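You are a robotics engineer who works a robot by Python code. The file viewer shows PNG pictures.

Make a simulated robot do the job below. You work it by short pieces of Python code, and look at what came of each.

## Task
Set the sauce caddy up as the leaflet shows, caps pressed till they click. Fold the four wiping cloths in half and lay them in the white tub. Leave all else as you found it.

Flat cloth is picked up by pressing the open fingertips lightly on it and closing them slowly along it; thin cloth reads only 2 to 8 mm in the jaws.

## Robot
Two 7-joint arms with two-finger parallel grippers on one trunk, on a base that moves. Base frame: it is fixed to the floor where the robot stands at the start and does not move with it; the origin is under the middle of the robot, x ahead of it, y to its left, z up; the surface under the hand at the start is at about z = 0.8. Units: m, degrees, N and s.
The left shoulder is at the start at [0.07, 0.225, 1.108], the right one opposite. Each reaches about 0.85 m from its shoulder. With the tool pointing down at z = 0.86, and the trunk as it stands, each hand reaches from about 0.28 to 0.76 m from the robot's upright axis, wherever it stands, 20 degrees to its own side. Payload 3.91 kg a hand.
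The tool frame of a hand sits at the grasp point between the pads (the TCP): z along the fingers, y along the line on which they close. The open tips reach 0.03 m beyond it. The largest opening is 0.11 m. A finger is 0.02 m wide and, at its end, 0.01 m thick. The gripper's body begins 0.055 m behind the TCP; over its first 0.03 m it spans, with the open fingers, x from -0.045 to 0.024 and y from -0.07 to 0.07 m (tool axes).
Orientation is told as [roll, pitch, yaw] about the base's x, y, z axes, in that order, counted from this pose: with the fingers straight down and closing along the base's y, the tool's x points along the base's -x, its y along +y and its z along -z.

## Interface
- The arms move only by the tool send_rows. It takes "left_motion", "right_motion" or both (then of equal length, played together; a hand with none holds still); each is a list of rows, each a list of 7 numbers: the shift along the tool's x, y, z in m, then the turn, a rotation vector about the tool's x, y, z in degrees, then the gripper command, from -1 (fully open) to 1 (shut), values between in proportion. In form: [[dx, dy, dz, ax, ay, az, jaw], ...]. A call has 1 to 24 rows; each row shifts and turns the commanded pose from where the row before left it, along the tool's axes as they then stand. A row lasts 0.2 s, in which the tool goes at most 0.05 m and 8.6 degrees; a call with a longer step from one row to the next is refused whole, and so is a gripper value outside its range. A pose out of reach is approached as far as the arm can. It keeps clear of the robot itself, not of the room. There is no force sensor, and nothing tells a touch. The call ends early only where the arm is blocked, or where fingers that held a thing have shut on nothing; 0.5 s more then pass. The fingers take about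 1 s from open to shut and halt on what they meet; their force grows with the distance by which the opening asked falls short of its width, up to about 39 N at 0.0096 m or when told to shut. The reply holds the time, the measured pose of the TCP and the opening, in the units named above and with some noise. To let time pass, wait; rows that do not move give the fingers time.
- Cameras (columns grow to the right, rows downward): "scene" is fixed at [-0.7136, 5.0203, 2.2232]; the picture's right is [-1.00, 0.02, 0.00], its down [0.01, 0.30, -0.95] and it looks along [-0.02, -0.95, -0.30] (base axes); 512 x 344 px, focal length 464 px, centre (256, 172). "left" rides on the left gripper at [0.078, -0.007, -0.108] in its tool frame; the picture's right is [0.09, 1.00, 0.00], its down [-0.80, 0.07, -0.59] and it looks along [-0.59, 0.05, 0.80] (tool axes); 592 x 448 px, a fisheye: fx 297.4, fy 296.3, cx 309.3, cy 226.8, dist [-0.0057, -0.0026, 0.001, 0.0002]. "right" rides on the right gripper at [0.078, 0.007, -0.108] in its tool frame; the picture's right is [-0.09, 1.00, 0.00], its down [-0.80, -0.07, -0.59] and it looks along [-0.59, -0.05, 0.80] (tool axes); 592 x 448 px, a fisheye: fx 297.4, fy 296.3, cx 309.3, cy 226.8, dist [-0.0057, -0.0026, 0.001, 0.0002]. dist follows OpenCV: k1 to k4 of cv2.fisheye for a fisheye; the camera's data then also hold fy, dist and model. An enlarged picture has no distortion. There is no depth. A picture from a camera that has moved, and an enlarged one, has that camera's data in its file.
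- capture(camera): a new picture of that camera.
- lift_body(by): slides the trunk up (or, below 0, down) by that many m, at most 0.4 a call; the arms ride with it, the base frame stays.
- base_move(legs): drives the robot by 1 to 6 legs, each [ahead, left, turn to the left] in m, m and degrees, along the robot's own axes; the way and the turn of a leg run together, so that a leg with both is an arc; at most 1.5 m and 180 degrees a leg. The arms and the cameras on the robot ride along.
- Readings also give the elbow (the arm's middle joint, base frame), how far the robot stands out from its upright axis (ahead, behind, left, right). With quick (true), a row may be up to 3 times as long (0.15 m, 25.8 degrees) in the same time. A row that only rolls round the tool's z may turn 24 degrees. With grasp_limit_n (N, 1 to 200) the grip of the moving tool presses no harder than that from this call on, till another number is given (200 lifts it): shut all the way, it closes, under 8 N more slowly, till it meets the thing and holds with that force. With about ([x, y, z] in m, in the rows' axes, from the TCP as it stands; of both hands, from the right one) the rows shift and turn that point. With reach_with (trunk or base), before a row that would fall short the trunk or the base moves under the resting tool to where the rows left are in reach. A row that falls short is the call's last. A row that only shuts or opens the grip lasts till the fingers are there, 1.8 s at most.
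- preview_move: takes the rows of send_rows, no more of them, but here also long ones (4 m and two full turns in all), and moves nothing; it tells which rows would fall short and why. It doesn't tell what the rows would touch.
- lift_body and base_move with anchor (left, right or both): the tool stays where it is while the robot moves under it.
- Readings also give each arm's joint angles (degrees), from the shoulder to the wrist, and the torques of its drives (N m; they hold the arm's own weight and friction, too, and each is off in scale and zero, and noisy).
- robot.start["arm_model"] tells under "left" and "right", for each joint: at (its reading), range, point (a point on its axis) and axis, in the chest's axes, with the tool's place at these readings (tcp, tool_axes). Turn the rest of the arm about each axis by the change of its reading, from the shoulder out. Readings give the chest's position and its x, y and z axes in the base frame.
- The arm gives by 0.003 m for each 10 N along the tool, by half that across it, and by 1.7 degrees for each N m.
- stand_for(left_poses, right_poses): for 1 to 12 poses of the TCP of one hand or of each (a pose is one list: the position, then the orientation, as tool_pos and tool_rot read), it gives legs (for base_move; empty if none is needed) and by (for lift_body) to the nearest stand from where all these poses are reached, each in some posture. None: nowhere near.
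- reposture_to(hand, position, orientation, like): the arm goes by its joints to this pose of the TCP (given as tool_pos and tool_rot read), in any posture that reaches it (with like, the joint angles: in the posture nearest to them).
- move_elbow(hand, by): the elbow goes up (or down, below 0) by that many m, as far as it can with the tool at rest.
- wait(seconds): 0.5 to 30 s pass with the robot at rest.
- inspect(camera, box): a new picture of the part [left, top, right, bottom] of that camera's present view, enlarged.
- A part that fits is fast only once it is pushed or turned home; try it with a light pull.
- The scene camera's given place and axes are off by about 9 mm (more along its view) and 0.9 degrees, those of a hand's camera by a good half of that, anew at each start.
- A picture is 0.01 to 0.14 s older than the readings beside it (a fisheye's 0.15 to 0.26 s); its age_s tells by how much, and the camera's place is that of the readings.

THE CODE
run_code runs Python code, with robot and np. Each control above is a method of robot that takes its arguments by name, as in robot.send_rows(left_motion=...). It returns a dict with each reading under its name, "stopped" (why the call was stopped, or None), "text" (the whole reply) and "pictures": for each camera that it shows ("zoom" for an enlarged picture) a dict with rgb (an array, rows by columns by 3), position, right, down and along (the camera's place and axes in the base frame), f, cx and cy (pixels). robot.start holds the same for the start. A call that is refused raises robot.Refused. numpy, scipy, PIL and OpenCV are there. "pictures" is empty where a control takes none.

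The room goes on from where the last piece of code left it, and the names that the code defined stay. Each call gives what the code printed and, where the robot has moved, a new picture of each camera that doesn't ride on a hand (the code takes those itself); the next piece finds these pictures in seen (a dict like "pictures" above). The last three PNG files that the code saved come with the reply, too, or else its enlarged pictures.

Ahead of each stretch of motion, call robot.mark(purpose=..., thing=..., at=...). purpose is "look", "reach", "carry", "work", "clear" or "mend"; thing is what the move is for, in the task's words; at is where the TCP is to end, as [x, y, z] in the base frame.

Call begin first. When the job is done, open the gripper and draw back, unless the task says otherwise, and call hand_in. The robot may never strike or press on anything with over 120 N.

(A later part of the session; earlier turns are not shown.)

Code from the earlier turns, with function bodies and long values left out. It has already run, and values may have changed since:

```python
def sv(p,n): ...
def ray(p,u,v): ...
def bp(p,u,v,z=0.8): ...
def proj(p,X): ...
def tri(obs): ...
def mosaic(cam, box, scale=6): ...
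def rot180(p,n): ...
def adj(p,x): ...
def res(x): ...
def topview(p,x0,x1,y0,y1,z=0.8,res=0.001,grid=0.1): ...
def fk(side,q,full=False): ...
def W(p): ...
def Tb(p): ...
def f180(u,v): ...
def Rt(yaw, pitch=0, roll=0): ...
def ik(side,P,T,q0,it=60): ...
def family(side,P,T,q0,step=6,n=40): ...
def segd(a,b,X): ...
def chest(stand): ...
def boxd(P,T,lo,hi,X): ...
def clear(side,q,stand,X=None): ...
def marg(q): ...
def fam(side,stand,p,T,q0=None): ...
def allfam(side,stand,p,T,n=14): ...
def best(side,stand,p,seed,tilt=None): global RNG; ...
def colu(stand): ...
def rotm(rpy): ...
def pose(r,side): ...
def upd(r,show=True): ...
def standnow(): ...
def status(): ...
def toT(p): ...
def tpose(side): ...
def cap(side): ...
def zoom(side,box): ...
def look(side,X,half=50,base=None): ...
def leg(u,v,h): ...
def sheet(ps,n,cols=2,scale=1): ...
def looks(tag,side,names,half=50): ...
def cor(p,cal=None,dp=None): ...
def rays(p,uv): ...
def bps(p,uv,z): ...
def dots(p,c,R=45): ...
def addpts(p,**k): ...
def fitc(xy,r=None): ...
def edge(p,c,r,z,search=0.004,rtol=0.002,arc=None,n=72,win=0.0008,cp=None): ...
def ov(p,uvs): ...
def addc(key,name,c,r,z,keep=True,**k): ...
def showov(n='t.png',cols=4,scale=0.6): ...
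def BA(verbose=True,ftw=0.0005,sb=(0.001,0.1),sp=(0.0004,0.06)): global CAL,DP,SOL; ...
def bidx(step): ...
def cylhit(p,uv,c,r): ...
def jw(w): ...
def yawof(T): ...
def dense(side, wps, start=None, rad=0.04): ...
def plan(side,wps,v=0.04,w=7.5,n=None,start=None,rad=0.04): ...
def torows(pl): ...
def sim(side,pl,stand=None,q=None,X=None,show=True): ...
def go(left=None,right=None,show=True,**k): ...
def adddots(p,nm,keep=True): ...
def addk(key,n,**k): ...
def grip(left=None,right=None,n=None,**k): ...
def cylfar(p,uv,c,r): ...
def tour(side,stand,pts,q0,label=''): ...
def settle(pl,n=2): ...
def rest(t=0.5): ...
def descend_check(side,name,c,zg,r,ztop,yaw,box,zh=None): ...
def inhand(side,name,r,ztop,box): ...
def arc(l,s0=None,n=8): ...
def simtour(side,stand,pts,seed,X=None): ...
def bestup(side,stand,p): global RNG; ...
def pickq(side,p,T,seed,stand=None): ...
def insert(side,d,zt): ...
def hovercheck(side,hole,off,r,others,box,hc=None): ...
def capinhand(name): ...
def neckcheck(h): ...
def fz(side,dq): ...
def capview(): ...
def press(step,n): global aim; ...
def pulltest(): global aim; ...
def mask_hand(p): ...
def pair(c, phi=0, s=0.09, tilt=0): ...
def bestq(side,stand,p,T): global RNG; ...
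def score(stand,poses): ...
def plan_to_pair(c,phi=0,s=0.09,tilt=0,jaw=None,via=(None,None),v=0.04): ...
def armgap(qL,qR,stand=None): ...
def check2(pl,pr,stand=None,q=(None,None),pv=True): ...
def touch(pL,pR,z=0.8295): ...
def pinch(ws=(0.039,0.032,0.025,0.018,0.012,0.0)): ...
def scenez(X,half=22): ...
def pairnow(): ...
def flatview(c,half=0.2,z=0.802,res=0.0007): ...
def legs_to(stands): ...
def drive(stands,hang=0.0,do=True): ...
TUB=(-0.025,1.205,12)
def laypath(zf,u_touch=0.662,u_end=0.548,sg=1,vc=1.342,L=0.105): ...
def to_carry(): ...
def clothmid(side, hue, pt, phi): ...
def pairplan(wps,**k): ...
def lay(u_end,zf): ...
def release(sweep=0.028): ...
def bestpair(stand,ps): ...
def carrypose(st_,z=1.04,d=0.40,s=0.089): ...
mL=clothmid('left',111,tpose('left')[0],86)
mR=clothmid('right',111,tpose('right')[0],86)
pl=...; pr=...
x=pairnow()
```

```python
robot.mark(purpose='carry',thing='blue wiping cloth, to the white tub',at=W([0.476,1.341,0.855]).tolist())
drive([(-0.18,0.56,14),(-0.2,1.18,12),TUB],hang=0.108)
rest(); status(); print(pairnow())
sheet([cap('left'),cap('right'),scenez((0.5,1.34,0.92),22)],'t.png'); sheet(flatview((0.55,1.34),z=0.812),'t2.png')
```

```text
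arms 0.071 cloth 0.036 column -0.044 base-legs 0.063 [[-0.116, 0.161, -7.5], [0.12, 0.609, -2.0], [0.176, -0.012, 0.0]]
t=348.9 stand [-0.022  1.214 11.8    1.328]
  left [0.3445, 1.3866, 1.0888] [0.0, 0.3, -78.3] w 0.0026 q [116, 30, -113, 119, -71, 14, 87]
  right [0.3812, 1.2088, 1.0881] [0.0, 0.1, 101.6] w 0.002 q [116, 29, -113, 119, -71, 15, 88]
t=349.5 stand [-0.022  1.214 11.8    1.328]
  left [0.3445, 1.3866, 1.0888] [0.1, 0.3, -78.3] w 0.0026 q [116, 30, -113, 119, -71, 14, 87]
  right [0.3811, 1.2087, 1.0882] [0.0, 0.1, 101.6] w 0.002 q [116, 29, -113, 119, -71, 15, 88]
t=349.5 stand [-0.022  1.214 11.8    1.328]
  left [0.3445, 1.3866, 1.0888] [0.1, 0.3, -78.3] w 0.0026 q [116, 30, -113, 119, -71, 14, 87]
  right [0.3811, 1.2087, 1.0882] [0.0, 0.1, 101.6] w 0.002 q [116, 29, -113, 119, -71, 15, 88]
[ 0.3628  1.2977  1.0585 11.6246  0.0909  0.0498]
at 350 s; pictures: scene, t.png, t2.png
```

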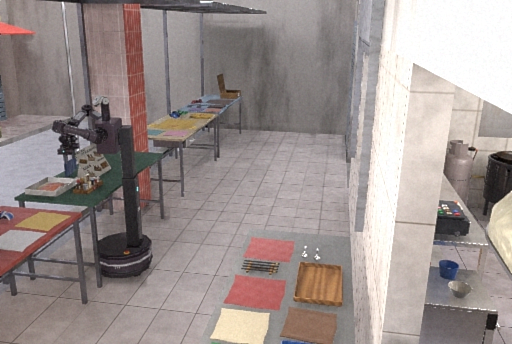

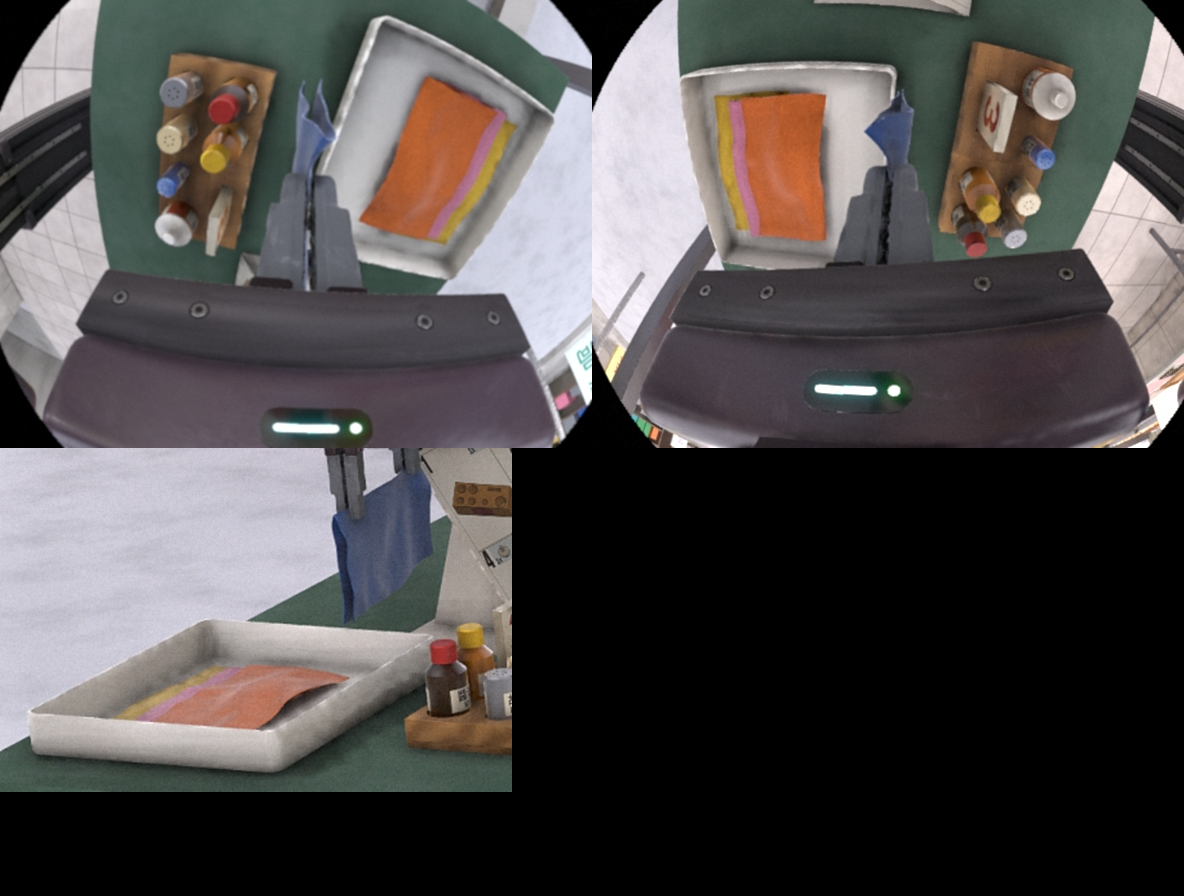

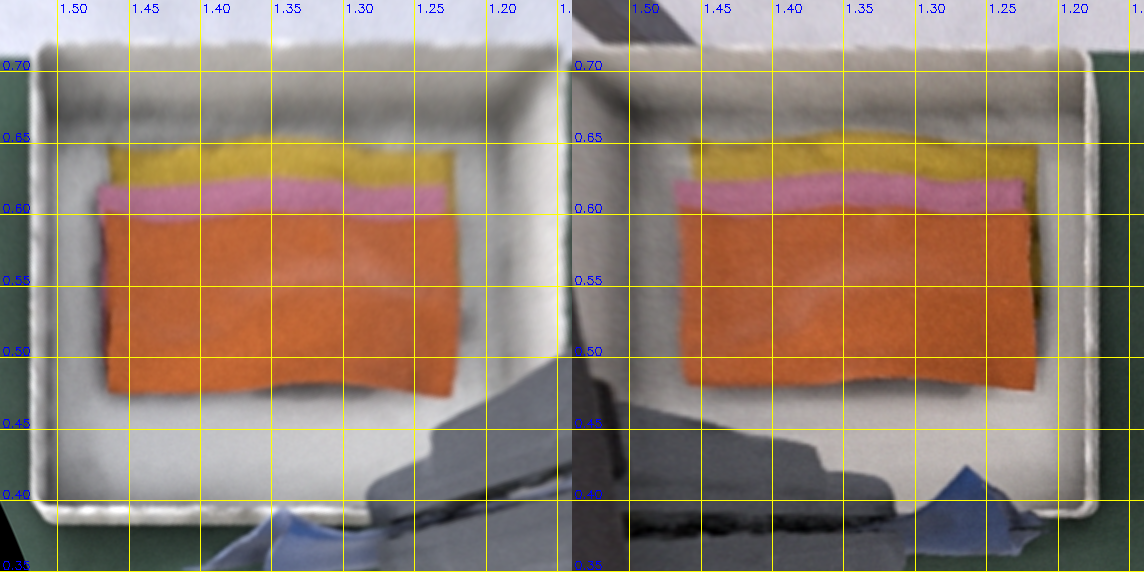

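```python
lay(0.476,0.815)
status()
```

```text
left rows 13 err 0.0000 clear 0.136@2 margins [ 55.  38.  21.  26.  13. 101.  86.] end [  96.   15. -126.   72.  -44.   -1.   49.]
right rows 13 err 0.0000 clear 0.073@13 margins [ 55.  34.  20.  27.  14. 100.  80.] end [  98.   11. -127.   77.  -53.   -7.   80.]
arm gap 0.077
every row is in reach
left rows 12 err 0.0000 clear 0.075@12 margins [ 74.  38.  15.  56.  40.  96. 120.] end [  87.   23. -132.   88.  -33.  -19.   52.]
right rows 12 err 0.0000 clear 0.043@11 margins [72. 31. 16. 56. 31. 91. 80.] end [  86.    8. -131.   87.  -49.  -24.   92.]
arm gap 0.080
t=357.2 stand [-0.022  1.214 11.8    1.328]
  left [0.4643, 1.4317, 0.8539] [21.9, 0.1, -89.8] w 0.0026 q [83, 26, -126, 89, -37, -22, 48]
  right [0.4654, 1.2497, 0.8539] [-21.8, 0.1, 89.9] w 0.002 q [82, 13, -125, 88, -52, -28, 87]
[ 0.476   1.3407  0.8261  0.3048  0.0911 21.8494] [np.float64(0.075), np.float64(0.038)]
t=357.2 stand [-0.022  1.214 11.8    1.328]
  left [0.4643, 1.4317, 0.8539] [21.9, 0.1, -89.8] w 0.0026 q [83, 26, -126, 89, -37, -22, 48]
  right [0.4654, 1.2497, 0.8539] [-21.8, 0.1, 89.9] w 0.002 q [82, 13, -125, 88, -52, -28, 87]
at 357 s; pictures: scene, t.png, t2.png
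```

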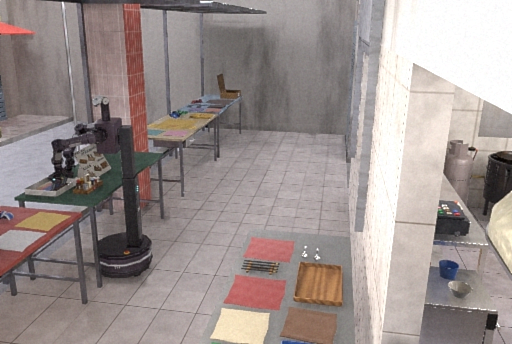

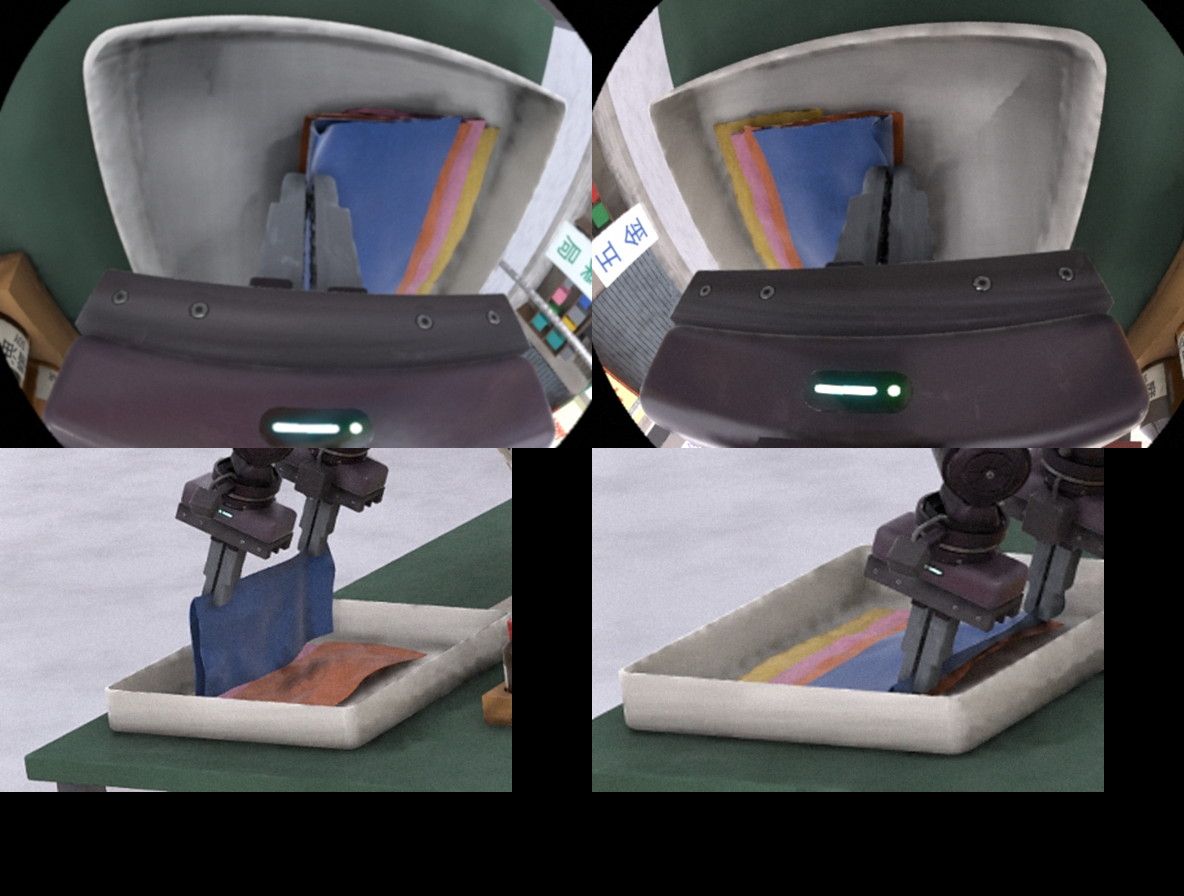

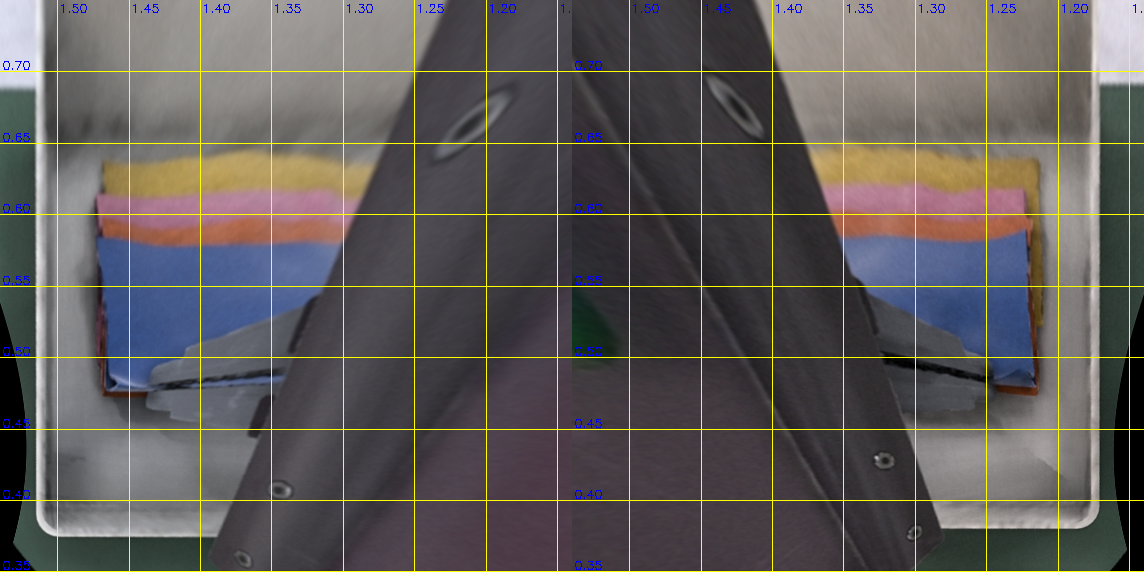

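```python
robot.mark(purpose='clear',thing='blue wiping cloth in the white tub',at=W([0.447,1.353,0.935]).tolist())
z1=release(0.02); status(); print(pairnow())
sheet([cap('left'),cap('right'),scenez((0.55,1.34,0.85),16)],'t.png'); sheet(flatview((0.55,1.34),z=0.815),'t2.png')
```

```text
left rows 8 err 0.0000 clear 0.062@2 margins [ 76.  49.  21.  49.  30.  92. 120.] end [  94.   30. -121.   94.  -54.   -8.   52.]
right rows 8 err 0.0000 clear 0.041@2 margins [80. 35. 22. 51. 19. 86. 82.] end [  90.   15. -116.   93.  -65.  -12.   89.]
arm gap 0.081
every row is in reach
t=361.1 stand [-0.022  1.214 11.8    1.328]
  left [0.4456, 1.4432, 0.9356] [11.4, 0.3, -89.9] w 0.0215 q [93, 30, -120, 96, -55, -9, 52]
  right [0.4468, 1.2618, 0.9351] [-11.3, 0.4, 90.0] w 0.022 q [91, 16, -116, 95, -65, -13, 90]
t=361.1 stand [-0.022  1.214 11.8    1.328]
  left [0.4456, 1.4432, 0.9356] [11.4, 0.3, -89.9] w 0.0215 q [93, 30, -120, 96, -55, -9, 52]
  right [0.4468, 1.2618, 0.9351] [-11.3, 0.4, 90.0] w 0.022 q [91, 16, -116, 95, -65, -13, 90]
[ 0.4521  1.3525  0.9059  0.3703  0.0909 11.3492]
at 361 s; pictures: scene, t.png, t2.png
```

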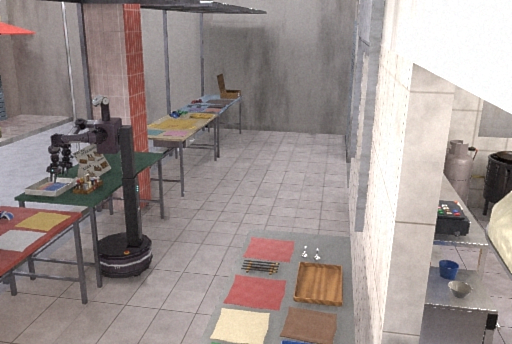

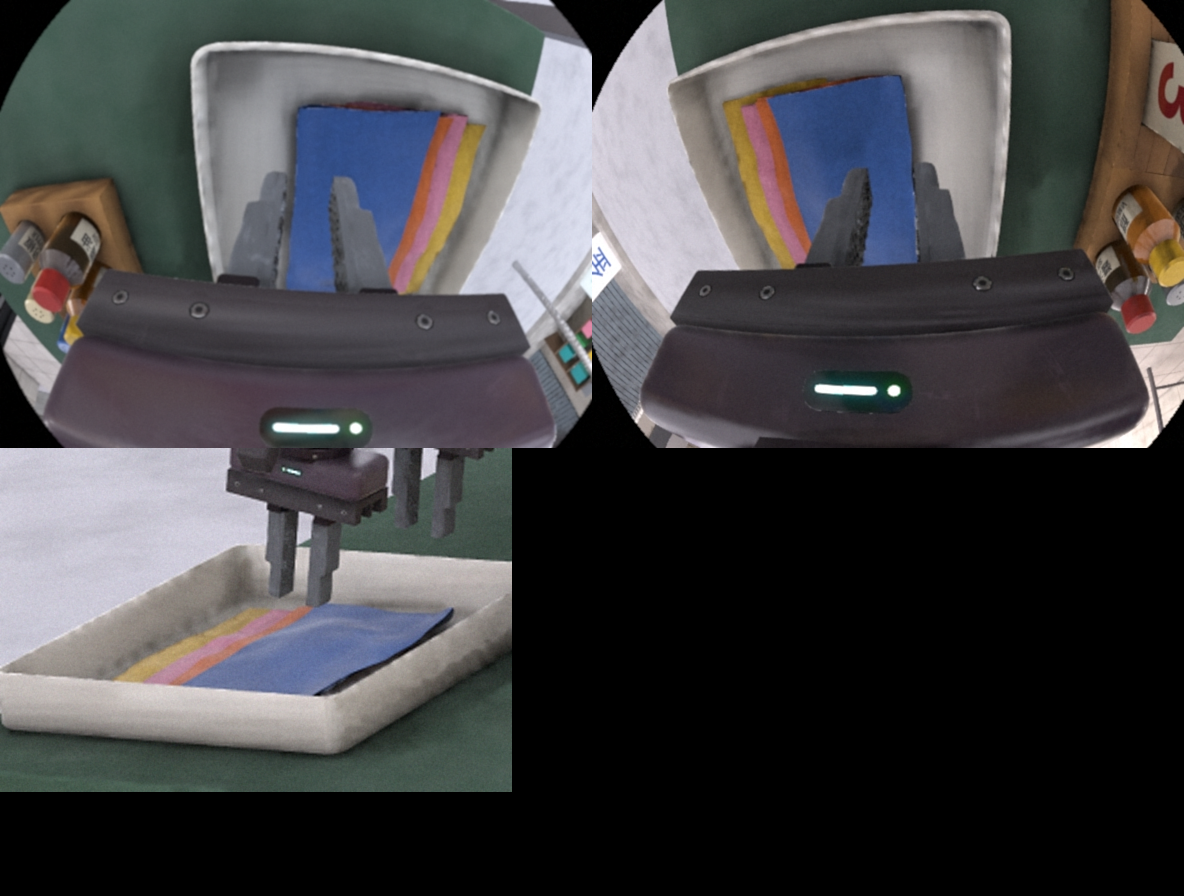

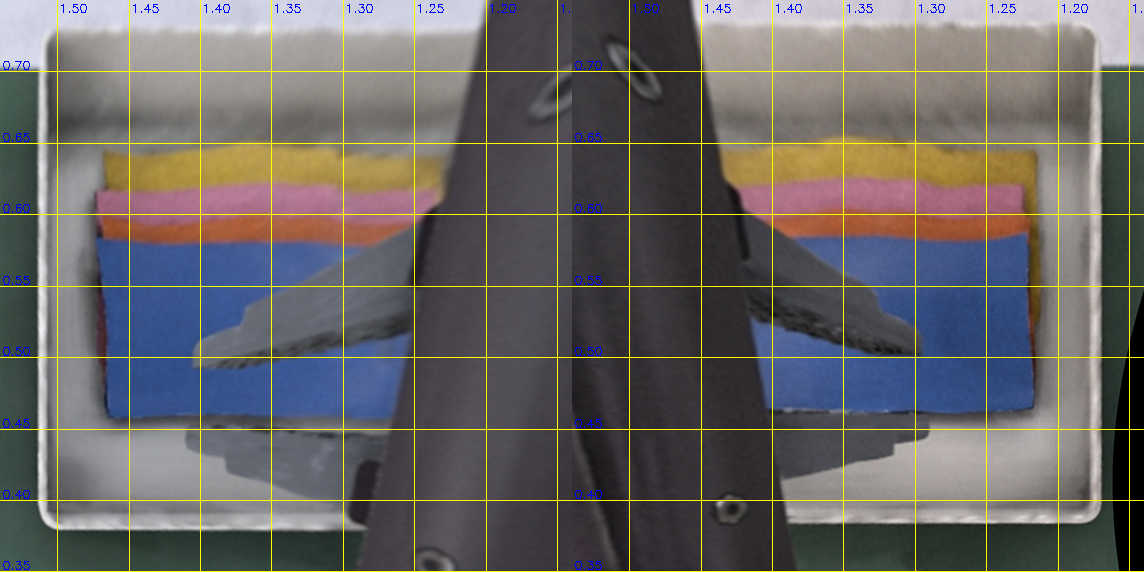

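```python
x=pairnow()
tg=(0.375,1.325,1.09)
robot.mark(purpose='clear',thing='white tub and sauce caddy',at=W([tg[0],tg[1],tg[2]+0.03]).tolist())
pl,pr=plan_to_pair(tg,8,0.093,0,-1,via=[[(p,T,None)] for p,T in pair((x[0]-0.012,x[1],1.01),3,0.091,4)],v=0.035)
check2(pl,pr)
go(pl,pr,show=False); rest(); status()
sheet([cap('left'),cap('right'),scenez((0.4,1.3,0.88),30)],'t.png')
```

```text
left rows 8 err 0.0000 clear 0.102@0 margins [58. 53. 27. 30.  3. 99. 99.] end [ 112.   36. -105.  114.  -81.   16.   73.]
right rows 8 err 0.0000 clear 0.056@0 margins [ 61.  38.  31.  33.   2. 100.  83.] end [ 109.   26. -101.  111.  -82.   15.   89.]
arm gap 0.077
every row is in reach
t=363.6 stand [-0.022  1.214 11.8    1.328]
  left [0.3632, 1.4172, 1.1204] [-0.1, -0.1, -82.0] w 0.1099 q [122, 33, -116, 116, -71, 21, 76]
  right [0.388, 1.2316, 1.1202] [0.2, -0.2, 98.0] w 0.1099 q [120, 25, -112, 115, -71, 21, 92]
t=363.6 stand [-0.022  1.214 11.8    1.328]
  left [0.3632, 1.4172, 1.1204] [-0.1, -0.1, -82.0] w 0.1099 q [122, 33, -116, 116, -71, 21, 76]
  right [0.388, 1.2316, 1.1202] [0.2, -0.2, 98.0] w 0.1099 q [120, 25, -112, 115, -71, 21, 92]
at 364 s; pictures: scene, t.png
```

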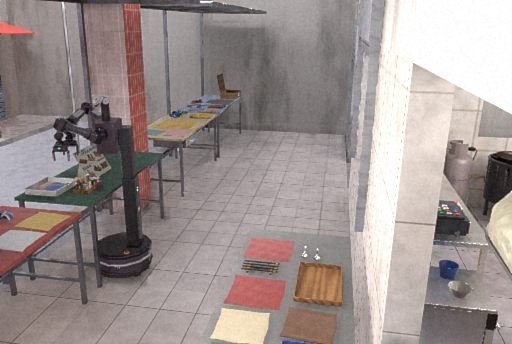

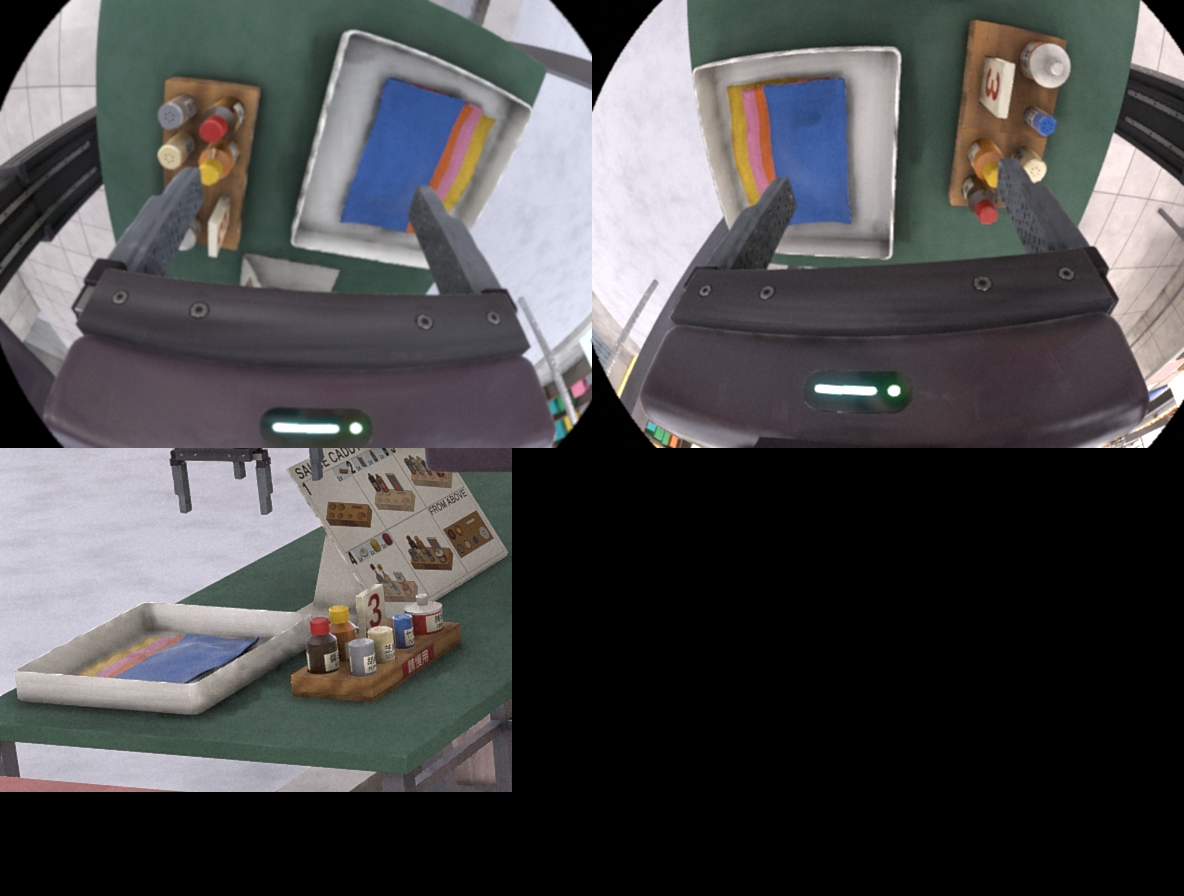

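```python
a=scenez((0.23,1.27,0.86),11); b=scenez((0.40,0.88,0.94),22); c=scenez((0.54,1.34,0.82),16); d=scenez((0.4,0.3,0.82),45)
sheet([a,b,c,d],'t.png')
sheet([look('left',(0.23,1.33,0.86),80),look('right',(0.23,1.22,0.86),95),look('left',(0.55,1.36,0.81),110),look('right',(0.55,1.3,0.81),110)],'t2.png')
```

```text
at 364 s; pictures: t.png, t2.png
```

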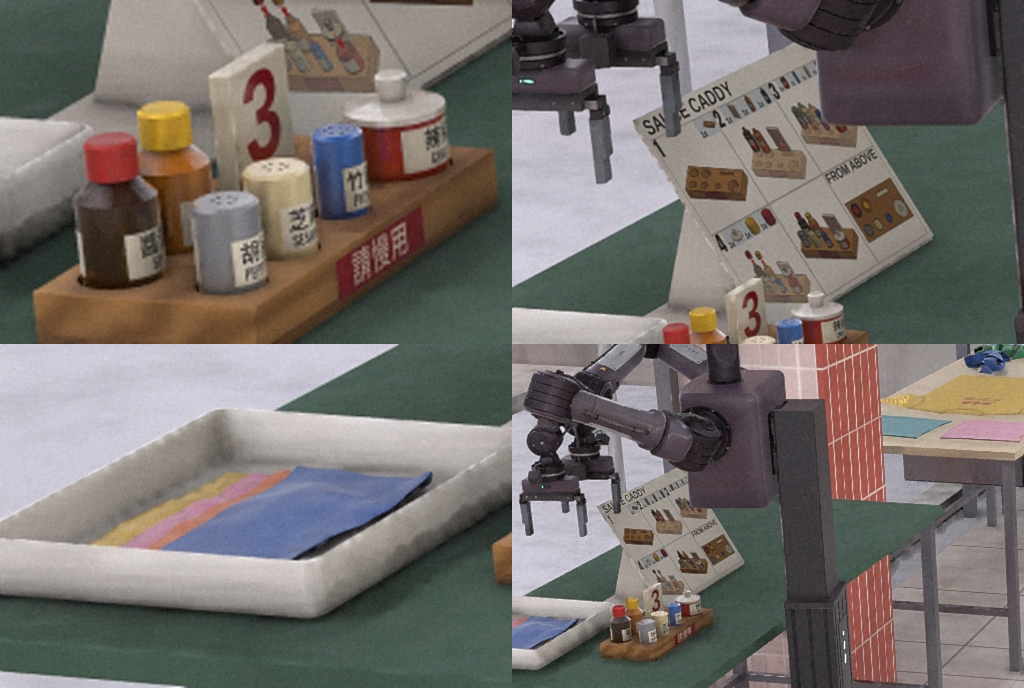

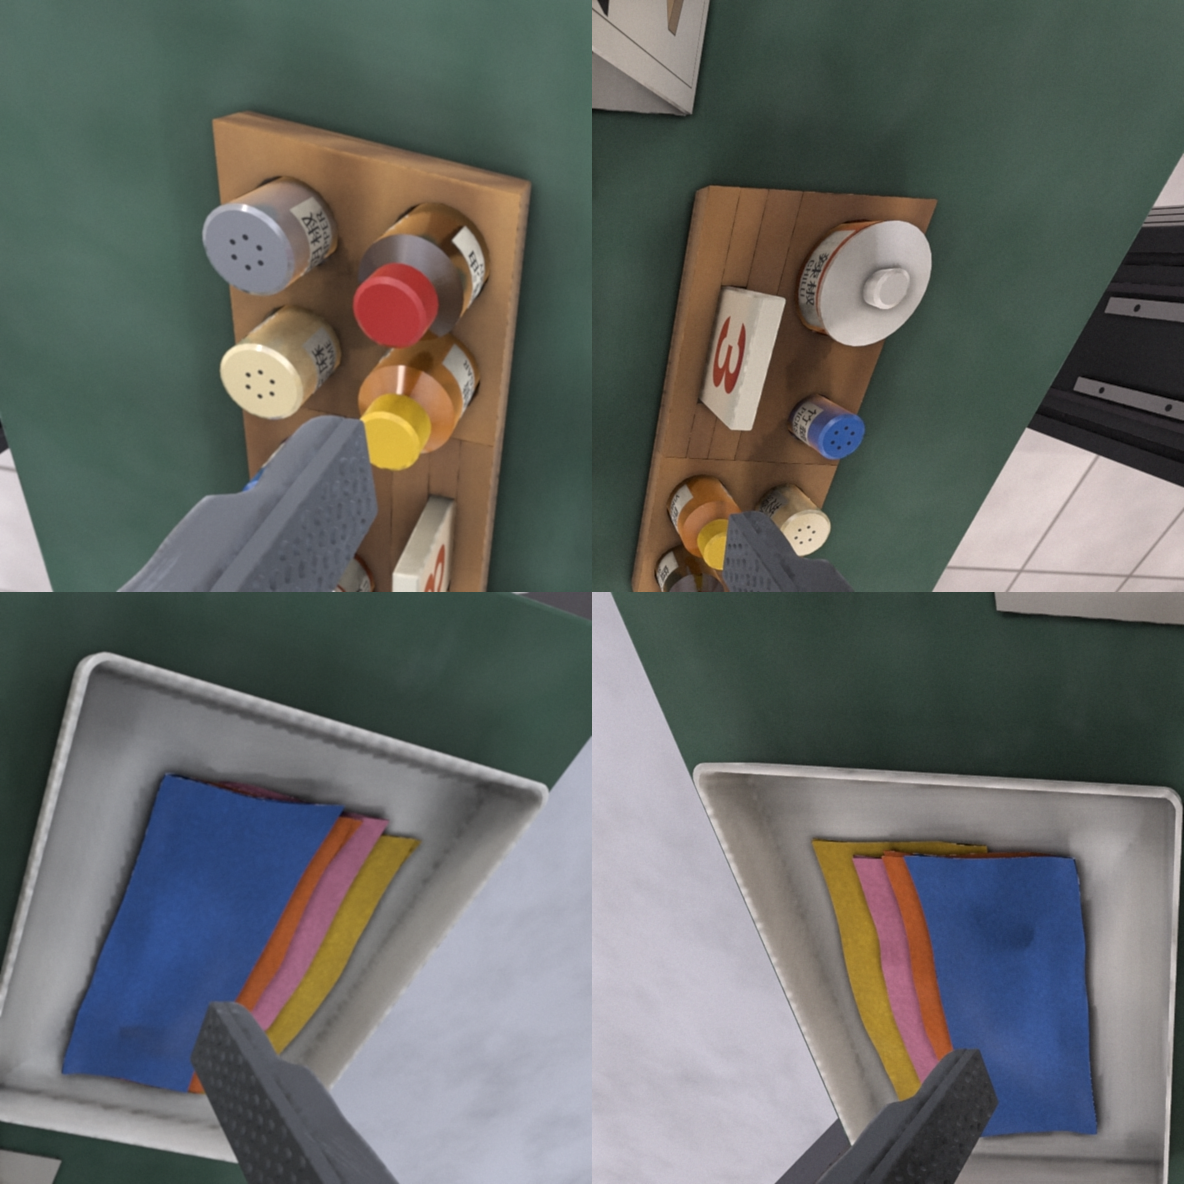

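Request:
hand_in()

```text
Handed in.
```

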